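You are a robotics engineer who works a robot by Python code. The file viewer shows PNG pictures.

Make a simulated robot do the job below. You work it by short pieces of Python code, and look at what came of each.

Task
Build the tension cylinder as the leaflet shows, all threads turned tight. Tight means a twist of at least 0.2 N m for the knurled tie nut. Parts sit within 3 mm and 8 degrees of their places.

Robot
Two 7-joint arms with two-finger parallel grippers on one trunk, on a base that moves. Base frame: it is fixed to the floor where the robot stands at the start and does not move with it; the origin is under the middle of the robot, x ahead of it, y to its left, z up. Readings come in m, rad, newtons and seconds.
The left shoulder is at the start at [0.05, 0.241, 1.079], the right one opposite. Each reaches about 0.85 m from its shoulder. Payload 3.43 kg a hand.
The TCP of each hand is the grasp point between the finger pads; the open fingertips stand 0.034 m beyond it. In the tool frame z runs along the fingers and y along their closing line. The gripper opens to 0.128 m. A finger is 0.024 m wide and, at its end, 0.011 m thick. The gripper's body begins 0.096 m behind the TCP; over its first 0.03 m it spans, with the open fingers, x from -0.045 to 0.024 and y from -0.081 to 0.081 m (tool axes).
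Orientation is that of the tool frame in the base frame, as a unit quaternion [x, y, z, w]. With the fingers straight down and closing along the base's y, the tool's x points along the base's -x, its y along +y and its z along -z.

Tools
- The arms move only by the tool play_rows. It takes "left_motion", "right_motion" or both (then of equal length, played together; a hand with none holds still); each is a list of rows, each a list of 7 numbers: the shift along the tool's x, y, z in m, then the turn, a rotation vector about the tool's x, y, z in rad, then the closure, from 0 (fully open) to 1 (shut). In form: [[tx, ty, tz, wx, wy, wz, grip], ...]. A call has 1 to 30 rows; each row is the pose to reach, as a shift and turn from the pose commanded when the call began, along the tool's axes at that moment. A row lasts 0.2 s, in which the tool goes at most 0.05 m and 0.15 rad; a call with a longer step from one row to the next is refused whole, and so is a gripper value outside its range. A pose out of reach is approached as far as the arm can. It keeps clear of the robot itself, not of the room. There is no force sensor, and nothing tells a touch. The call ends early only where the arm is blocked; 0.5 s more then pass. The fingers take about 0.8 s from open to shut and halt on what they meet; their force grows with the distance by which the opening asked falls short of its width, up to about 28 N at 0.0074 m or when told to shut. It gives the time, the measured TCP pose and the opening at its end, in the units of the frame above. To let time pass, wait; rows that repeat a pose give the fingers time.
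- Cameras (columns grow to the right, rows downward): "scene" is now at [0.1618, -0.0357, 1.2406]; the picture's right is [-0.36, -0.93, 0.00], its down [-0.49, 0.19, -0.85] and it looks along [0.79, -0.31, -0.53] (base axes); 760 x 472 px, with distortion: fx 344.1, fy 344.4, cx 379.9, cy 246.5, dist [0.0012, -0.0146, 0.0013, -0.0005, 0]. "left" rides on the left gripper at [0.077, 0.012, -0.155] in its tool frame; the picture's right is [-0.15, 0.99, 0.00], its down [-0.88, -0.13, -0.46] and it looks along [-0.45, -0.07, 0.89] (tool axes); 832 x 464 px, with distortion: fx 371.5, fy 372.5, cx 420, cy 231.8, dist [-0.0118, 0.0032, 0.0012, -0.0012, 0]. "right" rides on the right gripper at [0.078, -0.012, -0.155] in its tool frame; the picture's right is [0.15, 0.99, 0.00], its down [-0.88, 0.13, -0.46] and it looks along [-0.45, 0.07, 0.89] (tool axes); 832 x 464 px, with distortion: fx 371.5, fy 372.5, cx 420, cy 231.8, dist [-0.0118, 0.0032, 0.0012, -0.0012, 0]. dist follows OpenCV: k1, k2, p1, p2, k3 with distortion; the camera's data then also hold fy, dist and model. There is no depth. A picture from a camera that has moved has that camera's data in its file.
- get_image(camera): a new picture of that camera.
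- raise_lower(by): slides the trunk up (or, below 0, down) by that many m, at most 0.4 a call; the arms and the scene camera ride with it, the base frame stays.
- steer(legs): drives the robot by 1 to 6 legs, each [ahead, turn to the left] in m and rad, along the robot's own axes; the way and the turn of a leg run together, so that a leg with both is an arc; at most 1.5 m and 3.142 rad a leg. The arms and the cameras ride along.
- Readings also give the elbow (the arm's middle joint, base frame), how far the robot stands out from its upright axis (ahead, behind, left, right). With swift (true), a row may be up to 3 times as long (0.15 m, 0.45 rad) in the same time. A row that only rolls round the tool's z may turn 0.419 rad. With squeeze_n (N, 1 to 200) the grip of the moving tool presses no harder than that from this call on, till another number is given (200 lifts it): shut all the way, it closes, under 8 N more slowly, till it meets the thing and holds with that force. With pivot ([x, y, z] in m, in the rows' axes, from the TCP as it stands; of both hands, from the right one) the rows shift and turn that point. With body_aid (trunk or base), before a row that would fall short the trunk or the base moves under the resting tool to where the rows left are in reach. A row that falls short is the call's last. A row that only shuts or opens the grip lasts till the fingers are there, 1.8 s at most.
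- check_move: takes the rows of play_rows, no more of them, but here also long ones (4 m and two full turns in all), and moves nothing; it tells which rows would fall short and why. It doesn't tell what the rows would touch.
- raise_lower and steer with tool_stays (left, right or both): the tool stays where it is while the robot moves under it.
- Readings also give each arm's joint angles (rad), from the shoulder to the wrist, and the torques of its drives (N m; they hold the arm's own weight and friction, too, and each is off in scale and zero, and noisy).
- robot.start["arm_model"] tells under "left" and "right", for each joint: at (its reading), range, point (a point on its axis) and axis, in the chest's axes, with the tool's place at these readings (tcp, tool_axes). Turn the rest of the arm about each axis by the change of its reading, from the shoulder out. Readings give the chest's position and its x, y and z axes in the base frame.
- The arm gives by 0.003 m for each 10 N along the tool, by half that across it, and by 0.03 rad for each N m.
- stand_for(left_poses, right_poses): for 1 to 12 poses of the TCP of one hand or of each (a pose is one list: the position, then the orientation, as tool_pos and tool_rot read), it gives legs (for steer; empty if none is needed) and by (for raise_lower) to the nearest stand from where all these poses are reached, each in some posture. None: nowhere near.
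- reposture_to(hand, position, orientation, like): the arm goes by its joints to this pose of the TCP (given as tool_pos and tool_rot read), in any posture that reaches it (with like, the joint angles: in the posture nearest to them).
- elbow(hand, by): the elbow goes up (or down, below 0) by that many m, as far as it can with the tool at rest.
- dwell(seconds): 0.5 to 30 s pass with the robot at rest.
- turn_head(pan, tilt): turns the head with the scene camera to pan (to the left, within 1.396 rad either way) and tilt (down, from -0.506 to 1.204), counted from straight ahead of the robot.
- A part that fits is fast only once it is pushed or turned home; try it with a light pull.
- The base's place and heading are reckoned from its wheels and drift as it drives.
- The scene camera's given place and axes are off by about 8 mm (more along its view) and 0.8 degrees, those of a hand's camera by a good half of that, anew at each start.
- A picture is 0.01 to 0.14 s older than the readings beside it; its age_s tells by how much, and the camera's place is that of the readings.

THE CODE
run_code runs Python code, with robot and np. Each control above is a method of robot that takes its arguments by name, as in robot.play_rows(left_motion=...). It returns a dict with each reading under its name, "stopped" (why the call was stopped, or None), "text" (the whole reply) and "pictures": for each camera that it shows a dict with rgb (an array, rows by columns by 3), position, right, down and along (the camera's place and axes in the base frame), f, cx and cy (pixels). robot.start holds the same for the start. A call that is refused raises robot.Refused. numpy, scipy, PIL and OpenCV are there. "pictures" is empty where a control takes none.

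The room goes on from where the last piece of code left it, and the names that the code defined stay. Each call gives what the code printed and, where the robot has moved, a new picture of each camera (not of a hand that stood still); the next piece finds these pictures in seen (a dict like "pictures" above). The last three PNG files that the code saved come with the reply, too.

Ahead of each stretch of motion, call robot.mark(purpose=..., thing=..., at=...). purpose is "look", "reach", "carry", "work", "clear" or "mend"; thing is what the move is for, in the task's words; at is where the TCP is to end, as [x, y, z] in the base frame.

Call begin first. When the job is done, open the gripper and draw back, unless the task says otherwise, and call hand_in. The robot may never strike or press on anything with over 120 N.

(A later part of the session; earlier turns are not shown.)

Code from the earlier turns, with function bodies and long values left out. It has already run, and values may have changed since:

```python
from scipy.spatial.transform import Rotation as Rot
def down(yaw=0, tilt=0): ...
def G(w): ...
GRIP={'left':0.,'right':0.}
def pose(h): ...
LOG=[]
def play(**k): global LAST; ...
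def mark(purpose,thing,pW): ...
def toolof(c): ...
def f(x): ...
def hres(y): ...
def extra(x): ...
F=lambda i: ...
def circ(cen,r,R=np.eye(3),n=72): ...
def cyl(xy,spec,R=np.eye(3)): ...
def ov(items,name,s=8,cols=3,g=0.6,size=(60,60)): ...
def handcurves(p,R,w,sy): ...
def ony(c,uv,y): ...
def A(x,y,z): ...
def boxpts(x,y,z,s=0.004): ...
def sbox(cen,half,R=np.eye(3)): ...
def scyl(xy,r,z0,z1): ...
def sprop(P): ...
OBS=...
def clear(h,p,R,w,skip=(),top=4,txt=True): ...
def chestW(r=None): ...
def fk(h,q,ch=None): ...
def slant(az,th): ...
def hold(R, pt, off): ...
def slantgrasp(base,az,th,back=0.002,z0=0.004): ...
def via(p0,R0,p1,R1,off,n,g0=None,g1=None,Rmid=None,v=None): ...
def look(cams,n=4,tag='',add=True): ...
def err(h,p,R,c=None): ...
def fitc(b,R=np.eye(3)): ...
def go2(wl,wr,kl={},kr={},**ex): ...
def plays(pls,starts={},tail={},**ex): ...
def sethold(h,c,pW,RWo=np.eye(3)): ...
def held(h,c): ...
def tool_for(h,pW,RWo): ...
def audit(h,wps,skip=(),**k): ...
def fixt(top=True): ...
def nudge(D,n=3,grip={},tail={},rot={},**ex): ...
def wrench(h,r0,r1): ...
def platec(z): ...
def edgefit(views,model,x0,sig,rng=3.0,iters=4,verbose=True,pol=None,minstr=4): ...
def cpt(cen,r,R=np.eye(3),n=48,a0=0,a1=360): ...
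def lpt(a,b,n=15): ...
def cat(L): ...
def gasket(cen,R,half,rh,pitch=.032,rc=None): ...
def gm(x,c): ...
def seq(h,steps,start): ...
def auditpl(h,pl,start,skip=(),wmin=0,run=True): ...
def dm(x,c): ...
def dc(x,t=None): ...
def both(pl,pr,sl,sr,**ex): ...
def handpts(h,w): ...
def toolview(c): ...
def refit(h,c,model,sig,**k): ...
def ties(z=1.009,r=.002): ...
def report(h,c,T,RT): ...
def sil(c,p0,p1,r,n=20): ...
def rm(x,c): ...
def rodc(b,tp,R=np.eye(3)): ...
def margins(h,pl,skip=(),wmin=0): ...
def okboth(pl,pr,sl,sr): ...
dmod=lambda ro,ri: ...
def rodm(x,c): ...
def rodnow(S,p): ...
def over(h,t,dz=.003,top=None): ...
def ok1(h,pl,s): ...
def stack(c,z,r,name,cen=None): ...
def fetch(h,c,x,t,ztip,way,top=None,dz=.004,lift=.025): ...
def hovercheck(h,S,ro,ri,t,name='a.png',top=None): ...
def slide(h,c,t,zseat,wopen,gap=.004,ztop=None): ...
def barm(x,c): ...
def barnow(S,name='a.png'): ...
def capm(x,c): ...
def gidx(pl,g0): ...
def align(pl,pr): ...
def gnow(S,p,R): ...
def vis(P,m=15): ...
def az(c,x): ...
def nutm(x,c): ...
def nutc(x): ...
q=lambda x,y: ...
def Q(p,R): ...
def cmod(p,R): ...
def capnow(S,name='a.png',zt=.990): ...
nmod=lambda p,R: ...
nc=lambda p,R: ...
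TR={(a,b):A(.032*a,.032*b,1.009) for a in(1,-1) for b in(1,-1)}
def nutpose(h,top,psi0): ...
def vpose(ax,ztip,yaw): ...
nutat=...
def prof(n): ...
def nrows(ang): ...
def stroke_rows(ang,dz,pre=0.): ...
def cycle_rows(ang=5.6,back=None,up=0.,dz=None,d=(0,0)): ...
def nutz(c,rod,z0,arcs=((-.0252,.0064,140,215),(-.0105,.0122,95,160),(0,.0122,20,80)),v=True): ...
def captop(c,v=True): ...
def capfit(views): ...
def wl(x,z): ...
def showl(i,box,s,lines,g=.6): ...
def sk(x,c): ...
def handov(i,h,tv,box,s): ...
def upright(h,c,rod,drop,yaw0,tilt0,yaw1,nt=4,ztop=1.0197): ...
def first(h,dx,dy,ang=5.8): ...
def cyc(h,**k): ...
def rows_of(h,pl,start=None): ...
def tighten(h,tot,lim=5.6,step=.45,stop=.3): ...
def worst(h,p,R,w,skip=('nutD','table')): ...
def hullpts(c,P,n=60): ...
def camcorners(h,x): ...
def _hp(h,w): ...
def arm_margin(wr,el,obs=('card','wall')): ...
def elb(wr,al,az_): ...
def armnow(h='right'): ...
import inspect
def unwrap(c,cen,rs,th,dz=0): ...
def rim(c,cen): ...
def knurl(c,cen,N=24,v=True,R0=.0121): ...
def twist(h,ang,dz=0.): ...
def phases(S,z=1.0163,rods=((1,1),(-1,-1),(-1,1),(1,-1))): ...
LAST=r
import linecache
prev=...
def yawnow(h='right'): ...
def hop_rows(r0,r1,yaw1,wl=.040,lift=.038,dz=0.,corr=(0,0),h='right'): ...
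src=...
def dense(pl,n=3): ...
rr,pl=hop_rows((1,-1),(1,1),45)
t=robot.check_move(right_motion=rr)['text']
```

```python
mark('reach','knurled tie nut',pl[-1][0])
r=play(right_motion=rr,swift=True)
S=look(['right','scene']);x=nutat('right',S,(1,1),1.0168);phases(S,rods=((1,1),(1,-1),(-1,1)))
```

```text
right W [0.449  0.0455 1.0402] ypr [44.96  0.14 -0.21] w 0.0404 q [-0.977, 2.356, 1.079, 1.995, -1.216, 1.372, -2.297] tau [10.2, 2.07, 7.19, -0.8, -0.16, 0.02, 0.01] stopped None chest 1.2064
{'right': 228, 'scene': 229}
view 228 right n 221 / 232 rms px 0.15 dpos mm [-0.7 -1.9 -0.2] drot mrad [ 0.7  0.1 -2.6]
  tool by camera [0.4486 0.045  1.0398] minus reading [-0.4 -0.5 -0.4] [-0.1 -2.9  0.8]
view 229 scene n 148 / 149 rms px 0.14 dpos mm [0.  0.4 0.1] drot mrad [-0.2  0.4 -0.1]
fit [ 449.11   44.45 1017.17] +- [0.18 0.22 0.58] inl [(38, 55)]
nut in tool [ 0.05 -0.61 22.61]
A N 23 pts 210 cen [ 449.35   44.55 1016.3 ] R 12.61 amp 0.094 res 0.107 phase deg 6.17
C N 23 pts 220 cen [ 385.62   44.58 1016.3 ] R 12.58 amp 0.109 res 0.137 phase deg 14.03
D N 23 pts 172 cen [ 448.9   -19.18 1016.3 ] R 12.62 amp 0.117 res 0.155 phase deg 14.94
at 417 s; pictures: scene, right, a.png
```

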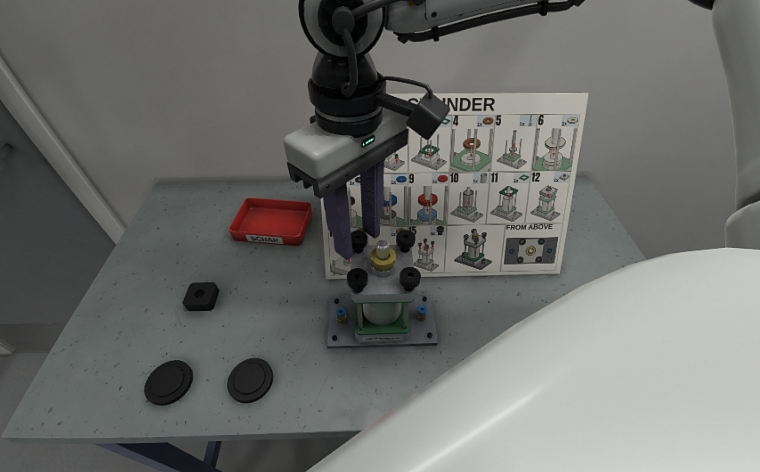

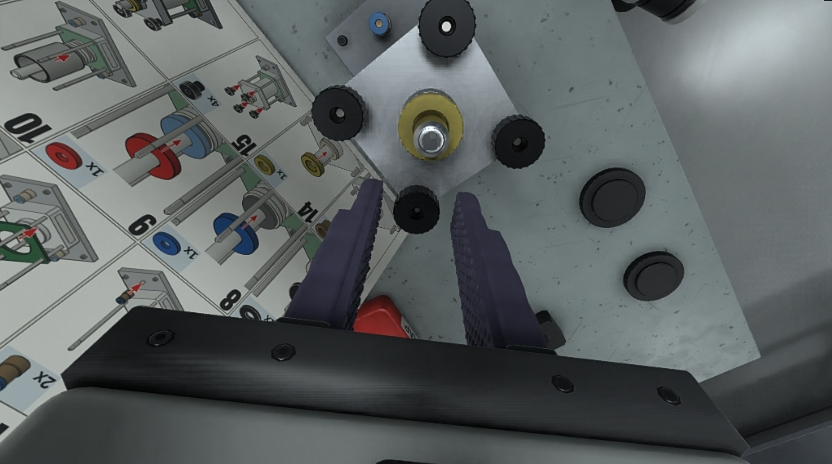

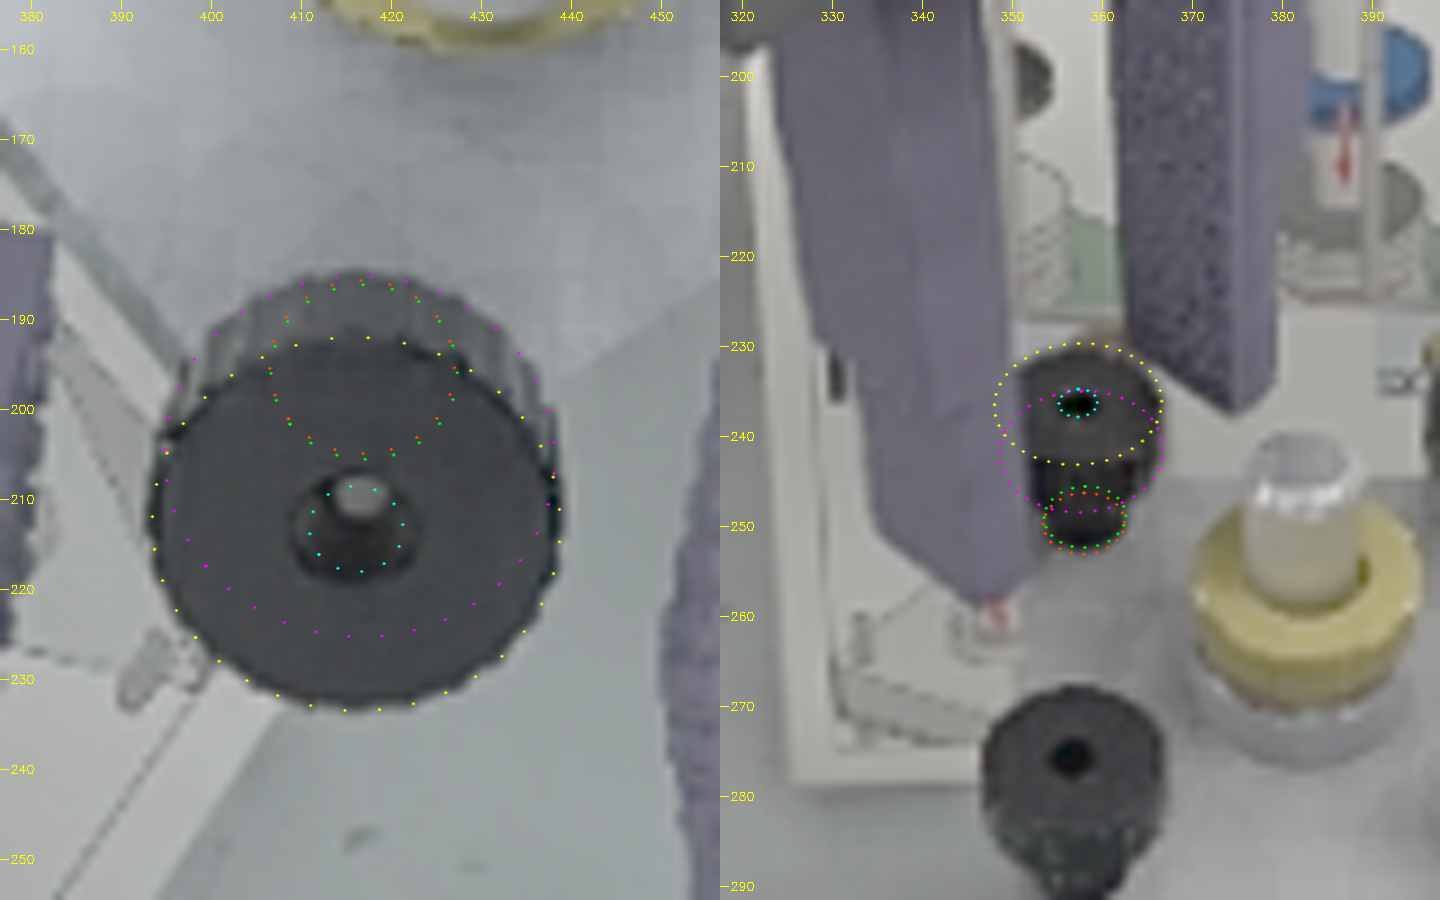

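```python
knurl.__defaults__=(24,True,.01245)
def grip_turn(dx,dy,ang,dz=0.,h='right'):
    n=int(np.ceil(ang/.40+.5));v=np.ones(n);v[0]=v[-1]=.75
    rr=[[dx,dy,0,0,0,0,1.]]+[[dx,dy,dz*t,0,0,ang*t,1.] for t in np.cumsum(v)/v.sum()]
    return play(**{h+'_motion':[list(map(float,r)) for r in rr]})
def until_slip(step=.4,qmax=2.85,w0=.0225,h='right'):
    hist=[(LAST[h+'_joint angles'][6],LAST[h+'_joint torques'][6],LAST[h+'_gripper_width'])]
    while LAST[h+'_joint angles'][6]+step<qmax and LAST[h+'_gripper_width']<w0+.0005:
        r=twist(h,step,step/6283.);hist.append((LAST[h+'_joint angles'][6],LAST[h+'_joint torques'][6],LAST[h+'_gripper_width']))
        if r['stopped']: break
    print(hist)
mark('work','knurled tie nut',np.r_[TR[(1,1)][:2],1.0395])
r=grip_turn(0,-.0004,3.0,.0004)
until_slip()
S=look(['right','scene']);x=nutat('right',S,(1,1),1.0164)
```

```text
right W [0.4503 0.0455 1.0395] ypr [-127.02    0.11    0.02] w 0.0223 q [-0.775, 2.456, 0.82, 1.993, -1.077, 1.201, 0.62] tau [10.05, 2.2, 5.49, -0.56, 0.36, 0.52, 0.09] stopped None chest 1.2065
right W [0.4503 0.0453 1.0394] ypr [-149.76    0.34    0.23] w 0.0223 q [-0.77, 2.461, 0.815, 1.993, -1.075, 1.197, 1.018] tau [8.95, 2.1, 5.04, -0.53, 0.39, 0.4, 0.18] stopped None chest 1.206
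right W [0.4492 0.0462 1.0388] ypr [-172.35   -0.07    0.25] w 0.0235 q [-0.775, 2.461, 0.819, 1.99, -1.07, 1.204, 1.408] tau [10.42, 2.61, 5.76, -2.7, -0.37, 0.32, 0.25] stopped None chest 1.2055
[(0.62, 0.09, 0.0223), (1.018, 0.18, 0.0223), (1.408, 0.25, 0.0235)]
{'right': 230, 'scene': 231}
view 230 right n 392 / 409 rms px 0.18 dpos mm [ 0.4 -1.9 -0.5] drot mrad [1.2 0.  1.1]
  tool by camera [0.4486 0.0444 1.0401] minus reading [-0.6 -1.8  1.3] [-0.3  1.1  1.3]
view 231 scene n 158 / 162 rms px 0.14 dpos mm [-0.1  0.2  0.1] drot mrad [0.1 0.4 0. ]
fit [ 449.43   44.6  1016.11] +- [0.27 0.11 0.6 ] inl [(32, 51)]
nut in tool [ 0.92 -0.14 24.02]
at 421 s; pictures: scene, right, a.png
```

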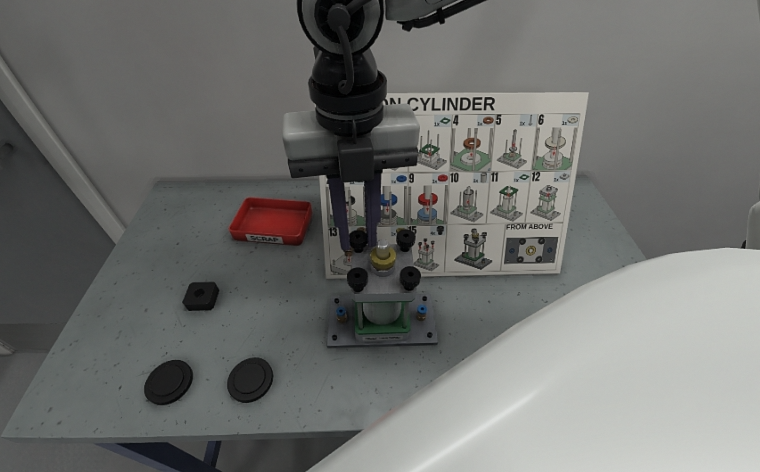

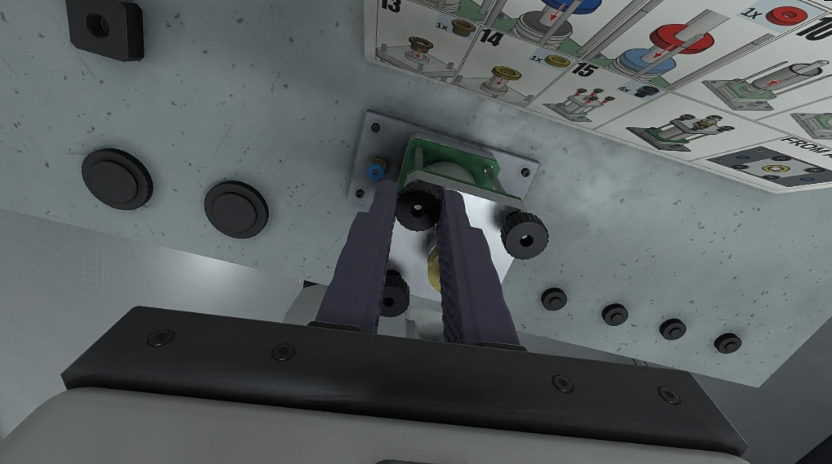

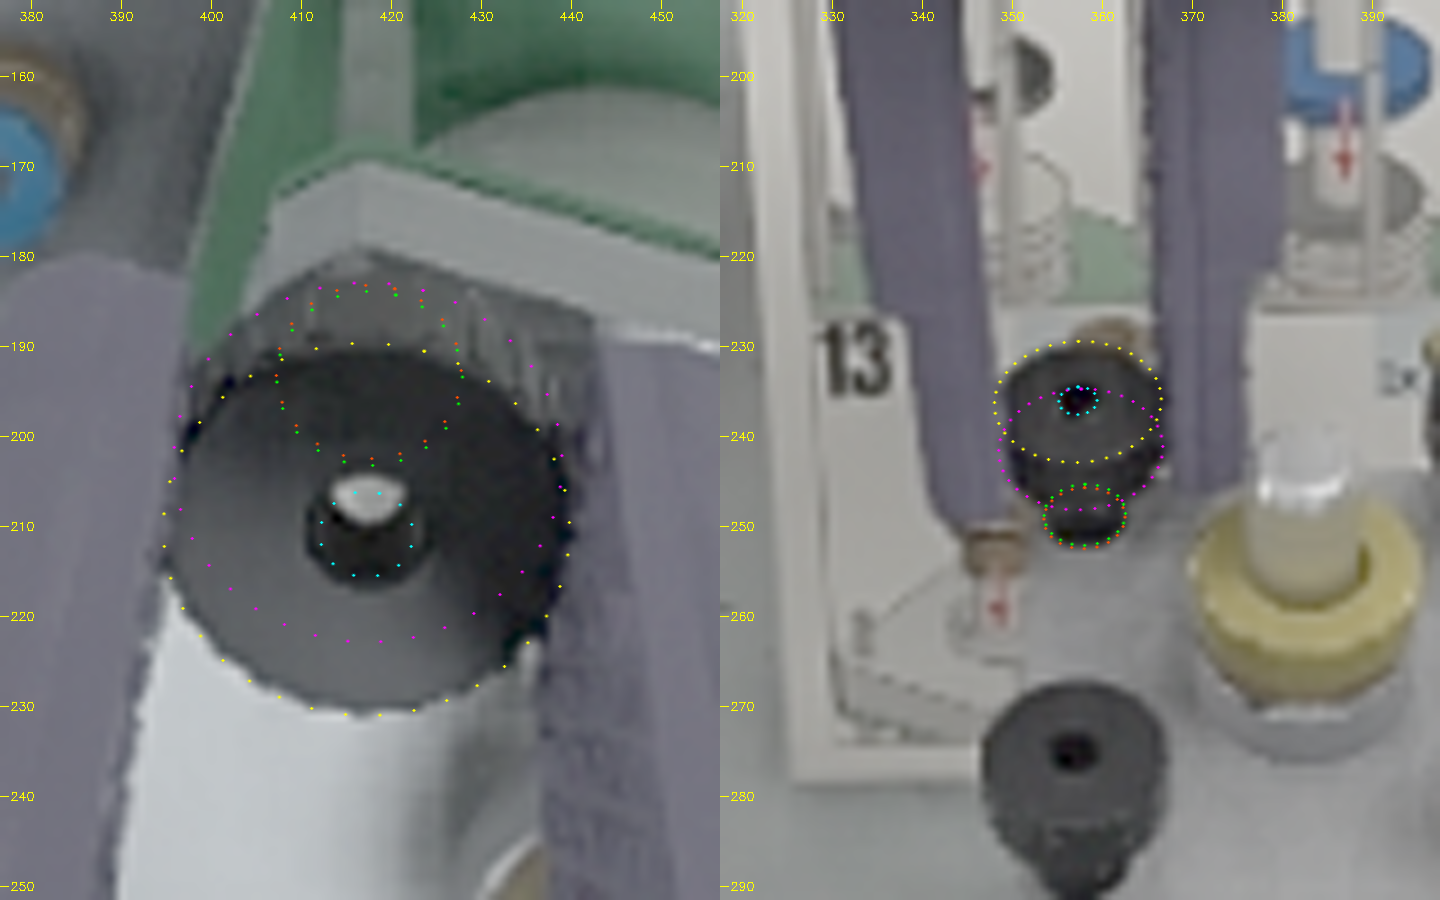

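```python
phases(S,rods=((1,1),))
mark('work','knurled tie nut',np.r_[TR[(1,1)][:2],1.0395])
r=twist('right',.785)
S=look(['right']);phases(S,rods=((1,1),))
```

```text
A N 24 pts 74 cen [ 449.94   44.57 1016.3 ] R 12.24 amp 0.167 res 0.055 phase deg 13.72
right W [0.4497 0.0464 1.039 ] ypr [142.51   0.38  -0.25] w 0.0235 q [-0.777, 2.452, 0.827, 2.002, -1.087, 1.204, 2.21] tau [9.82, 2.7, 5.34, -1.14, 0.46, 0.88, 0.24] stopped None chest 1.2063
{'right': 232}
view 232 right n 402 / 436 rms px 0.20 dpos mm [ 0.2 -0.2 -0.5] drot mrad [ 0.2 -0.7  1.5]
  tool by camera [0.4488 0.0445 1.0403] minus reading [-0.9 -1.8  1.3] [ 2.  -0.6  0.6]
A N 24 pts 109 cen [ 449.75   44.28 1016.3 ] R 12.47 amp 0.172 res 0.072 phase deg 14.21
at 422 s; pictures: scene, right
```

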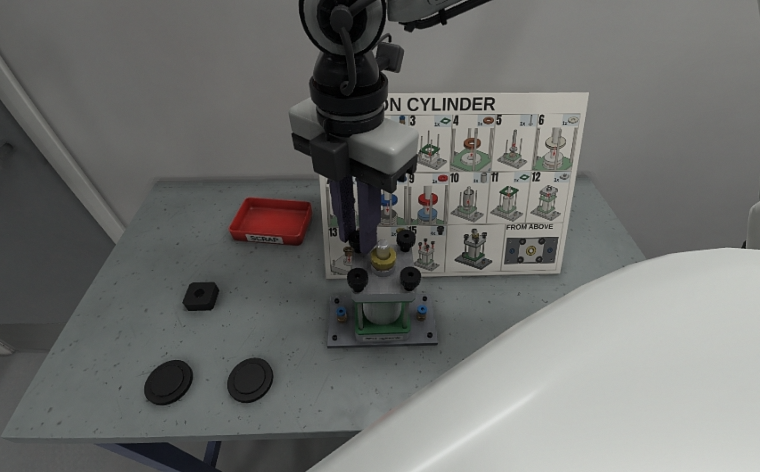

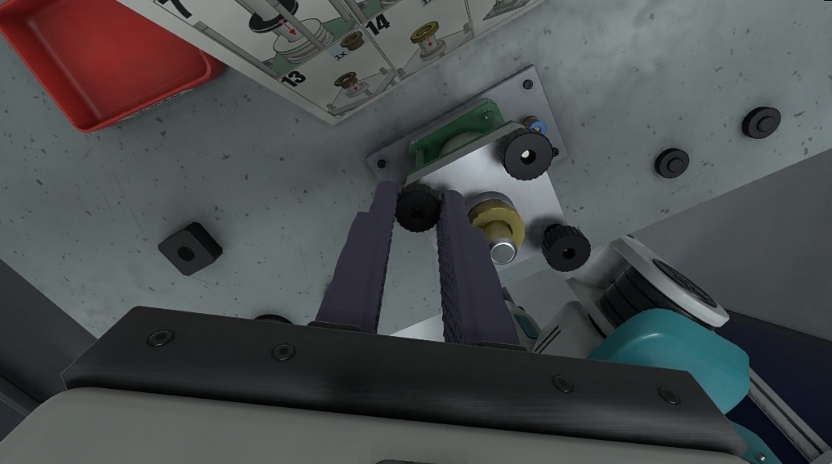

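```python
mark('work','knurled tie nut',np.r_[TR[(1,1)][:2],1.0395])
r=twist('right',.393)
S=look(['right','scene']);phases(S,rods=((1,1),))
for nm,rod in zip('ABCD',((1,1),(-1,-1),(-1,1),(1,-1))):
    if nm!='A': print(nm,round(nutz(S['scene'],rod,1.0156,v=False)*1e3,2))
```

```text
right W [0.4504 0.0446 1.0398] ypr [119.5    0.4   -0.24] w 0.0232 q [-0.74, 2.485, 0.773, 1.997, -1.051, 1.168, 2.587] tau [9.55, 2.73, 5.33, -0.59, 0.3, 0.62, -0.03] stopped None chest 1.2061
{'right': 233, 'scene': 234}
view 233 right n 272 / 283 rms px 0.19 dpos mm [-1.9 -1.7 -0.1] drot mrad [ 1.4 -0.7  1.8]
  tool by camera [0.4491 0.0443 1.0402] minus reading [-1.3 -0.3  0.4] [0.2 0.  3.2]
view 234 scene n 148 / 154 rms px 0.15 dpos mm [-0.3  0.5  0. ] drot mrad [-0.3 -0.1 -0.2]
A N 24 pts 108 cen [ 449.52   44.08 1016.3 ] R 12.37 amp 0.156 res 0.054 phase deg 14.02
B 1015.71
C 1015.53
D 1015.5
at 423 s; pictures: scene, right
```

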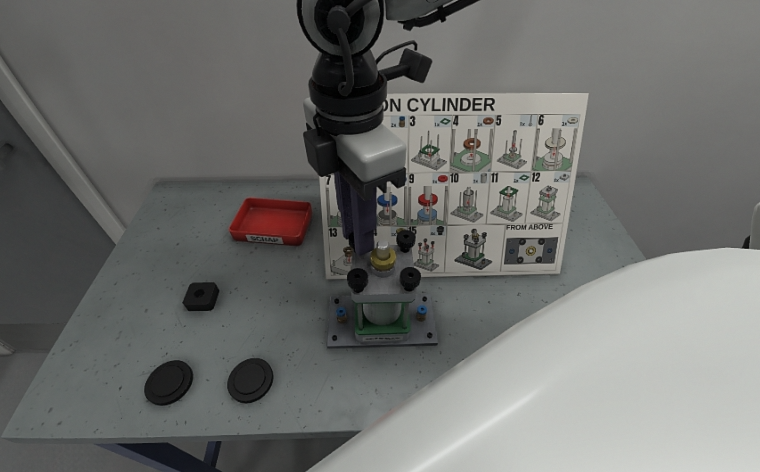

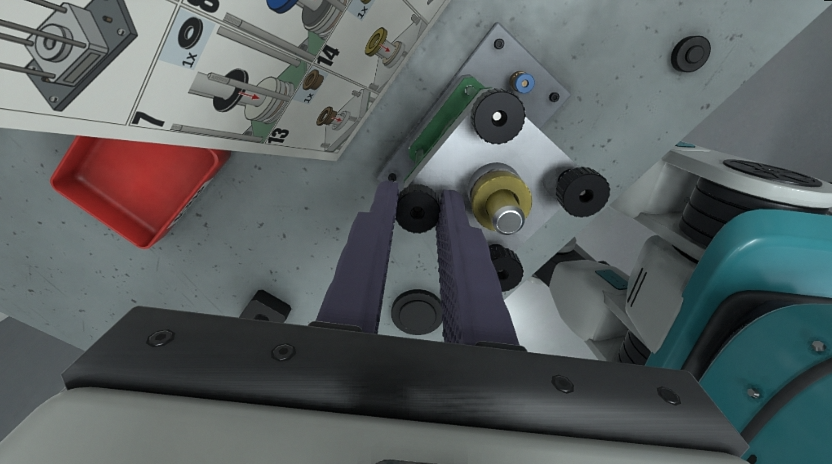

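```python
rr,pl=hop_rows((1,1),(-1,-1),-135,lift=.044,corr=(0,-.0003))
margins('right',dense(pl));t=robot.check_move(right_motion=rr)['text'];print(t)
for r_ in rr: print(np.round(r_,4))
print(robot.check_move(right_motion=rr+[rr[-1][:5]+[rr[-1][5]+a,1.] for a in(.5,1,1.5,1.9)])['text'])
```

```text
right 34 rows: tip/nA 2@1 tip/yellow 2@0 tip/bush 3@0 tip/capboss 5@0 tip/nB 8@30 tip/prod 10@7
every row is in reach
[0.     0.     0.     0.     0.     0.     0.7758]
[ 0.      0.     -0.0109  0.      0.     -0.1856  0.7758]
[ 0.      0.     -0.0264  0.      0.     -0.4506  0.7758]
[ 0.      0.     -0.042   0.      0.     -0.7157  0.7758]
[ 0.0048  0.0175 -0.044   0.      0.     -0.8507  0.7758]
[ 0.0126  0.0455 -0.046   0.      0.     -0.9857  0.7758]
[ 0.0203  0.0735 -0.045   0.      0.     -1.1207  0.7758]
[ 0.0241  0.0874 -0.042   0.      0.     -1.2557  0.7758]
[ 0.0241  0.0874 -0.0273  0.      0.     -1.6002  0.6875]
[ 0.0241  0.0874 -0.017   0.      0.     -1.8413  0.6875]
[ 0.0241  0.0874 -0.007   0.      0.     -1.8413  0.6875]
[ 0.0241  0.0874  0.      0.      0.     -1.8413  0.6875]
every row is in reach
at 423 s; pictures: scene
```

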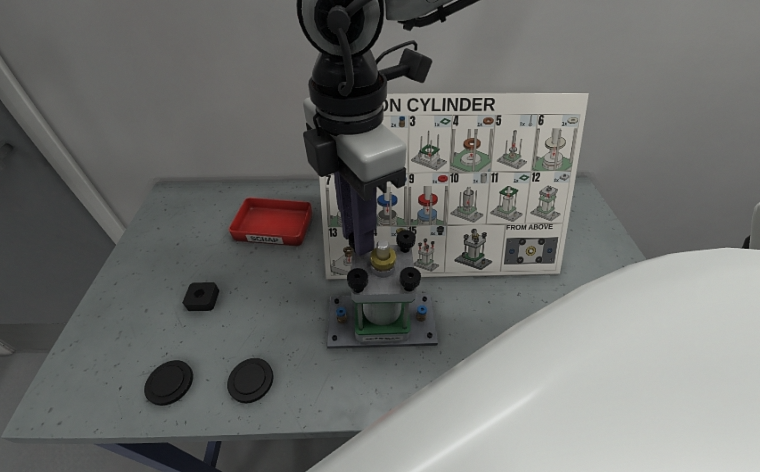

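```python
mark('reach','knurled tie nut',pl[-1][0])
r=play(right_motion=rr,swift=True)
S=look(['right','scene']);x=nutat('right',S,(-1,-1),1.0164);phases(S,rods=((-1,-1),))
print('A',round(nutz(S['scene'],(1,1),1.0156,v=False)*1e3,2))
```

```text
right W [ 0.385  -0.0211  1.0409] ypr [-134.82    0.2     0.26] w 0.0398 q [-0.799, 2.162, 1.0, 2.34, -1.213, 1.372, 0.977] tau [7.34, 3.78, 5.99, -0.98, -0.2, -0.06, 0.03] stopped None chest 1.2065
{'right': 235, 'scene': 236}
view 235 right n 190 / 193 rms px 0.16 dpos mm [-0.2 -0.2  0.6] drot mrad [-0.9  0.1 -0.2]
  tool by camera [ 0.3842 -0.0207  1.0408] minus reading [-0.8  0.4 -0.1] [-0.9  0.4 -0.6]
view 236 scene n 163 / 167 rms px 0.13 dpos mm [0.2 0.7 0.1] drot mrad [-0.7  0.7 -0.1]
fit [ 385.17  -19.34 1016.25] +- [0.18 0.23 0.64] inl [(34, 52)]
nut in tool [ 1.62 -0.38 24.55]
B N 24 pts 210 cen [ 385.64  -18.84 1016.3 ] R 12.63 amp 0.157 res 0.089 phase deg 8.85
A 1015.63
at 426 s; pictures: scene, right, a.png
```

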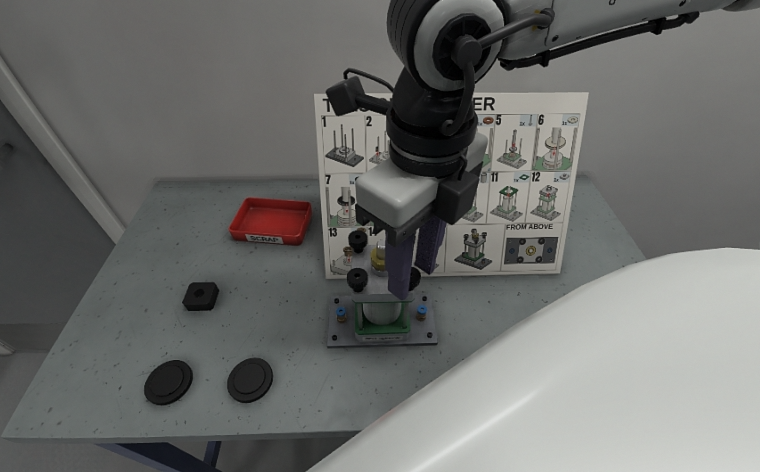

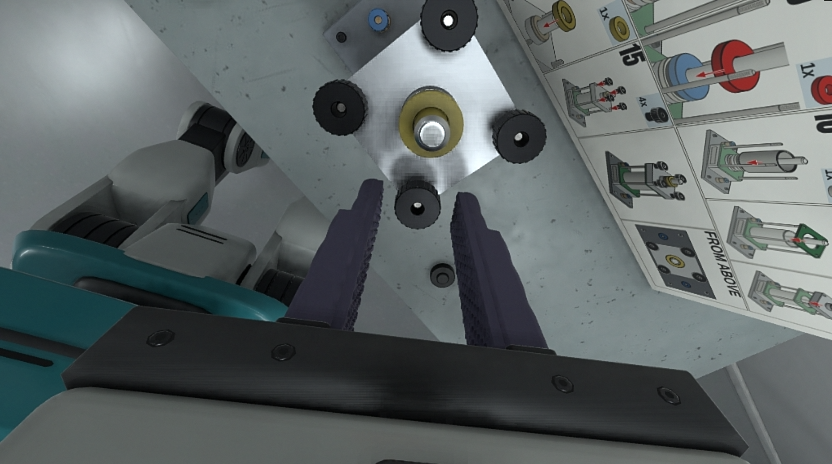

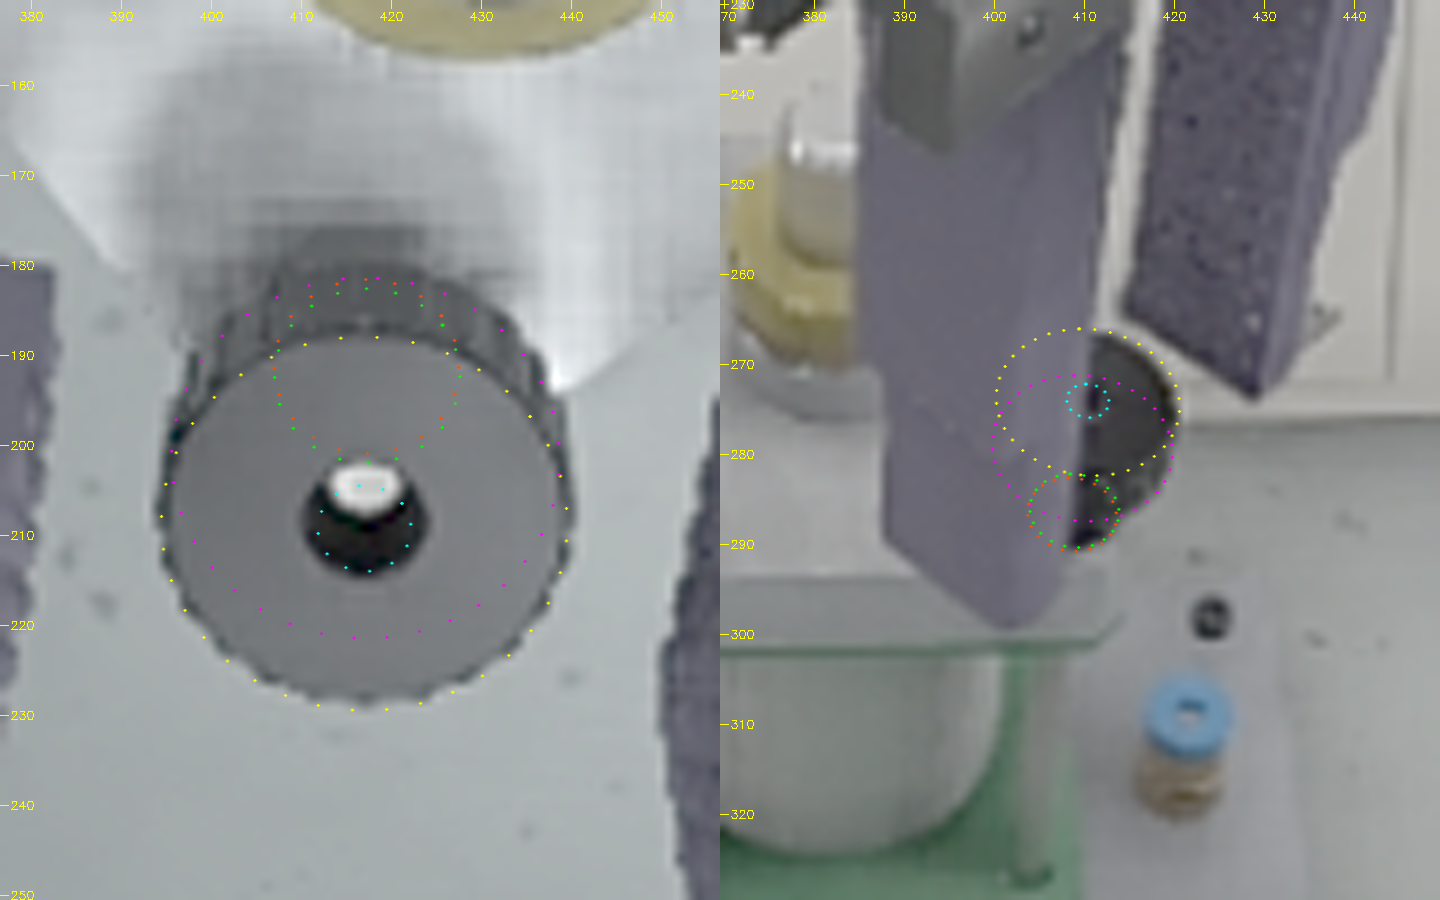

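```python
mark('work','knurled tie nut',np.r_[TR[(-1,-1)][:2],1.0400])
n=3;dx,dy,dz=.0013,-.0003,.0008
rr=[[dx,dy,dz,0,0,0,1.],[dx,dy,dz,0,0,0,1.]]+[[dx,dy,dz,0,0,.916*t,1.] for t in(.3,.7,1.)]
rr=[[dx,dy,dz,0,0,0,GRIP['right']]]+rr[1:]
r=play(right_motion=rr)
S=look(['right']);phases(S,rods=((-1,-1),))
```

```text
right W [ 0.3868 -0.018   1.0383] ypr [172.69   0.     0.  ] w 0.0241 q [-0.733, 2.199, 0.911, 2.33, -1.189, 1.314, 1.864] tau [6.66, 4.06, 5.91, -1.98, -0.13, 0.13, 0.02] stopped None chest 1.2078
{'right': 237}
view 237 right n 371 / 380 rms px 0.19 dpos mm [ 0.6 -0.2 -0.8] drot mrad [-1.8  1.  -0.7]
  tool by camera [ 0.3859 -0.0191  1.0394] minus reading [-0.9 -1.2  1.1] [-0.4  0.5  2. ]
B N 24 pts 111 cen [ 385.89  -19.05 1016.3 ] R 12.37 amp 0.173 res 0.061 phase deg 9.23
at 428 s; pictures: scene, right
```

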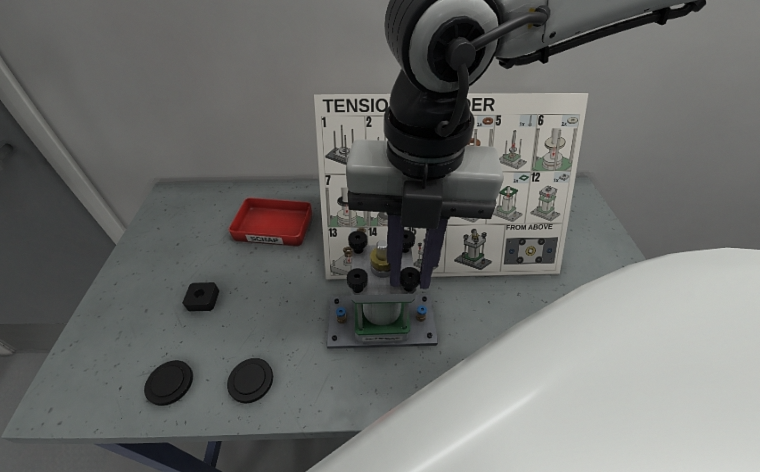

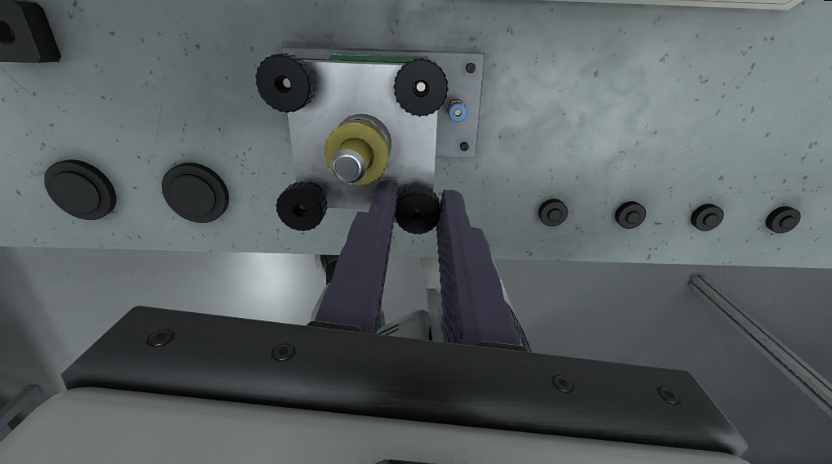

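```python
phases(S)
tp=toolof(S['right'])[0]
rr,pl=hop_rows((-1,-1),(-1,1),-55,lift=.038,corr=(-.0004,0))
margins('right',dense(pl));t=robot.check_move(right_motion=rr+[rr[-1][:5]+[rr[-1][5]+a,1.] for a in(.5,1,1.5,2,2.5)])['text'];print(t)
if t.startswith('every'):
    mark('reach','knurled tie nut',pl[-1][0])
    r=play(right_motion=rr,swift=True)
    S=look(['right','scene']);x=nutat('right',S,(-1,1),1.0164);phases(S,rods=((-1,1),))
```

```text
A N 24 pts 201 cen [ 449.51   44.13 1016.3 ] R 12.57 amp 0.164 res 0.099 phase deg 14.25
B N 24 pts 111 cen [ 385.89  -19.05 1016.3 ] R 12.37 amp 0.173 res 0.061 phase deg 9.23
C N 24 pts 221 cen [ 386.26   44.4  1016.3 ] R 12.57 amp 0.136 res 0.099 phase deg 2.91
D N 24 pts 230 cen [ 449.39  -19.26 1016.3 ] R 12.56 amp 0.213 res 0.094 phase deg 13.86
right 37 rows: tip/nB 2@3 tip/yellow 3@0 tip/bush 4@0 tip/capboss 4@0 tip/prod 7@14 tip/nC 7@32
every row is in reach
right W [0.3846 0.0468 1.0386] ypr [-54.98  -0.33   0.15] w 0.0396 q [-0.922, 2.402, 1.098, 2.175, -1.185, 1.319, -0.351] tau [8.8, 2.44, 6.5, -1.05, -0.19, -0.03, 0.0] stopped None chest 1.2054
{'right': 238, 'scene': 239}
view 238 right n 316 / 347 rms px 0.21 dpos mm [ 0.2  0.  -0.1] drot mrad [-1.1 -0.9 -1.1]
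  tool by camera [0.3848 0.0458 1.0393] minus reading [ 0.2 -1.   0.7] [-1.4 -0.1  0.3]
view 239 scene n 164 / 167 rms px 0.14 dpos mm [-0.2  0.3  0. ] drot mrad [-0.   0.2  0.1]
fit [ 385.43   45.2  1016.4 ] +- [0.21 0.26 0.63] inl [(29, 46)]
nut in tool [-0.7   0.14 22.95]
C N 24 pts 223 cen [ 385.34   45.46 1016.3 ] R 12.52 amp 0.146 res 0.093 phase deg 2.92
at 431 s; pictures: scene, right, a.png
```

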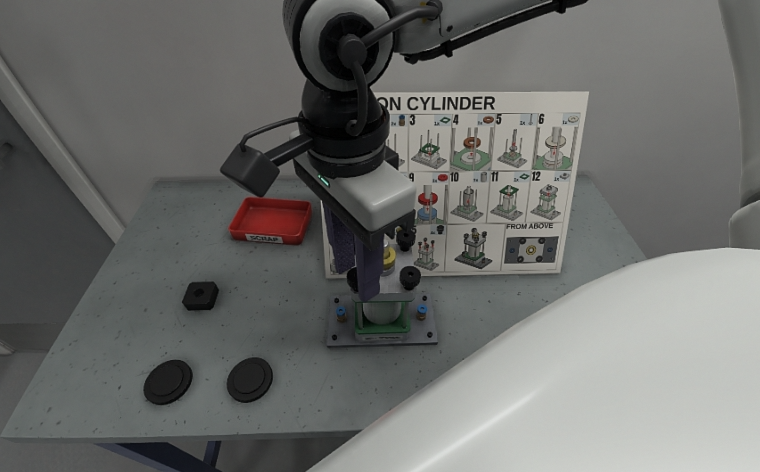

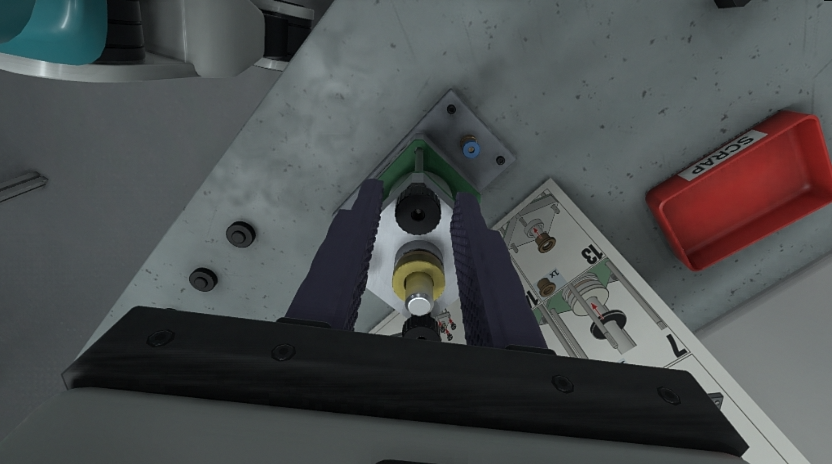

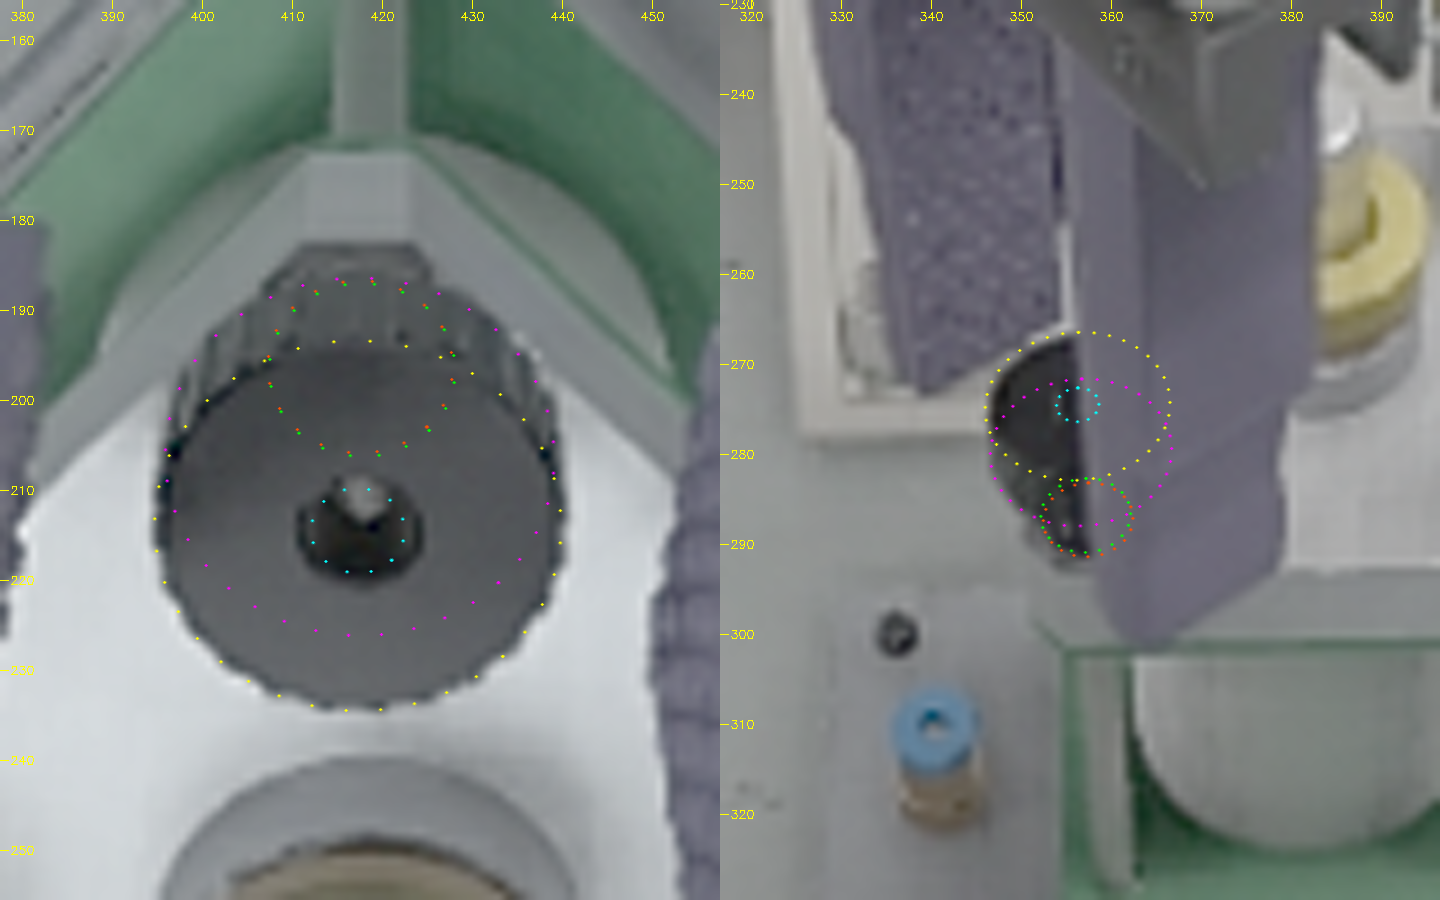

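```python
mark('work','knurled tie nut',np.r_[TR[(-1,1)][:2],1.0395])
dx,dy,dz=-.0005,.0001,-.0003
rr=[[dx,dy,dz,0,0,0,1.]]+[[dx,dy,dz,0,0,1.178*t,1.] for t in(.2,.5,.8,1.)]
r=play(right_motion=rr)
S=look(['right']);phases(S,rods=((-1,1),))
```

```text
right W [0.3864 0.0447 1.0388] ypr [-122.57   -0.22   -0.05] w 0.0226 q [-0.796, 2.454, 0.944, 2.175, -1.114, 1.208, 0.773] tau [9.13, 1.46, 5.53, -1.19, -0.16, 0.11, -0.04] stopped None chest 1.2073
{'right': 240}
view 240 right n 128 / 135 rms px 0.22 dpos mm [ 0.1  0.1 -0.3] drot mrad [-2.   0.8  0.2]
  tool by camera [0.3858 0.0447 1.0392] minus reading [-0.6 -0.   0.4] [-1.3 -1.4 -0.5]
C N 24 pts 96 cen [ 386.02   45.27 1016.3 ] R 12.41 amp 0.187 res 0.063 phase deg 13.95
at 433 s; pictures: scene, right
```

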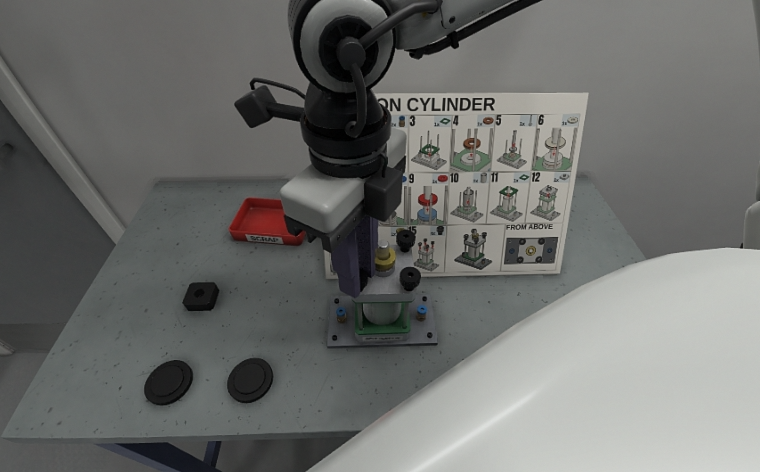

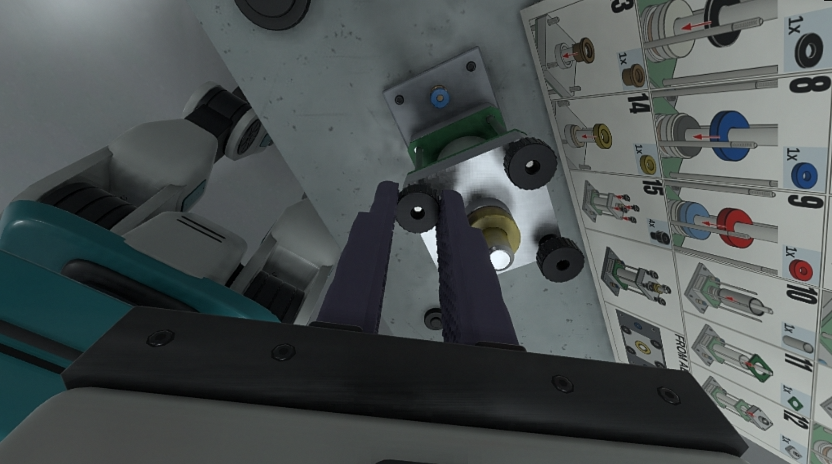

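```python
mark('work','knurled tie nut',np.r_[TR[(-1,1)][:2],1.0395])
r=twist('right',.916)
S=look(['right','scene']);phases(S)
```

```text
right W [0.3868 0.045  1.0389] ypr [-174.35    0.      0.  ] w 0.0225 q [-0.794, 2.456, 0.944, 2.175, -1.114, 1.208, 1.676] tau [9.28, 1.78, 5.68, -1.9, -0.05, -0.02, 0.24] stopped None chest 1.2071
{'right': 241, 'scene': 242}
view 241 right n 355 / 360 rms px 0.18 dpos mm [-0.1 -0.4 -0. ] drot mrad [0.4 1.2 1.6]
  tool by camera [0.386  0.0448 1.0392] minus reading [-0.8 -0.2  0.3] [-1.6  0.7  1.7]
view 242 scene n 158 / 161 rms px 0.13 dpos mm [0.5 0.6 0.2] drot mrad [-0.4  1.4  0. ]
A N 24 pts 172 cen [ 449.68   44.6  1016.3 ] R 12.55 amp 0.216 res 0.083 phase deg 14.26
B N 24 pts 33 cen [ 385.71  -18.56 1016.3 ] R 12.46 amp 0.172 res 0.071 phase deg 8.16
C N 24 pts 102 cen [ 386.21   44.95 1016.3 ] R 12.44 amp 0.171 res 0.059 phase deg 13.75
D N 24 pts 220 cen [ 449.34  -19.   1016.3 ] R 12.62 amp 0.156 res 0.101 phase deg 13.62
at 435 s; pictures: scene, right
```

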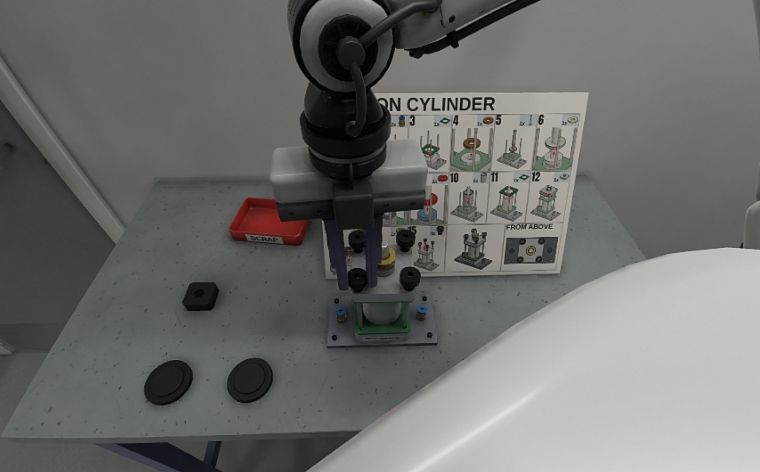

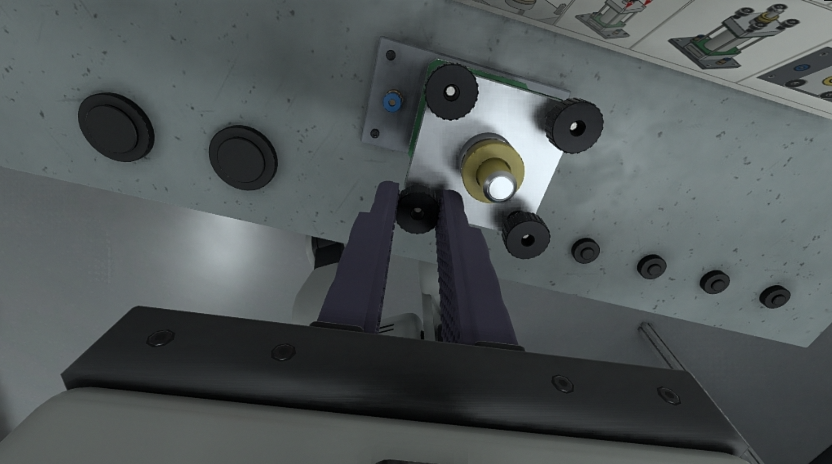

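```python
rr,pl=hop_rows((-1,1),(1,-1),-58,lift=.044,corr=(-.0003,.0008))
margins('right',dense(pl));t=robot.check_move(right_motion=rr+[rr[-1][:5]+[rr[-1][5]+a,1.] for a in(.5,1,1.5,2,2.5)])['text'];print(t)
if t.startswith('every'):
    mark('reach','knurled tie nut',pl[-1][0])
    r=play(right_motion=rr,swift=True)
    S=look(['right','scene']);x=nutat('right',S,(1,-1),1.0164);phases(S,rods=((1,-1),))
```

```text
right 34 rows: tip/yellow 1@3 tip/nC 2@0 tip/bush 4@1 tip/capboss 5@0 tip/nD 8@29 tip/prod 9@3
every row is in reach
right W [ 0.4485 -0.0192  1.0382] ypr [-58.87  -0.08  -0.08] w 0.0401 q [-0.869, 2.138, 0.99, 2.135, -1.246, 1.417, -0.56] tau [8.22, 3.66, 6.65, -0.5, -0.15, -0.04, 0.02] stopped None chest 1.2072
{'right': 243, 'scene': 244}
view 243 right n 201 / 208 rms px 0.22 dpos mm [-0.2 -0.   0.2] drot mrad [-1.5 -1.1 -0.6]
  tool by camera [ 0.4486 -0.0193  1.0394] minus reading [ 0.2 -0.1  1.2] [0.2 1.2 2.4]
view 244 scene n 162 / 165 rms px 0.15 dpos mm [0.4 0.7 0.2] drot mrad [-0.6  1.4 -0.1]
fit [ 448.98  -18.98 1016.65] +- [0.18 0.26 0.65] inl [(29, 51)]
nut in tool [ 0.12  0.52 22.73]
D N 24 pts 153 cen [ 449.    -18.76 1016.3 ] R 12.60 amp 0.144 res 0.114 phase deg 13.36
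at 438 s; pictures: scene, right, a.png
```

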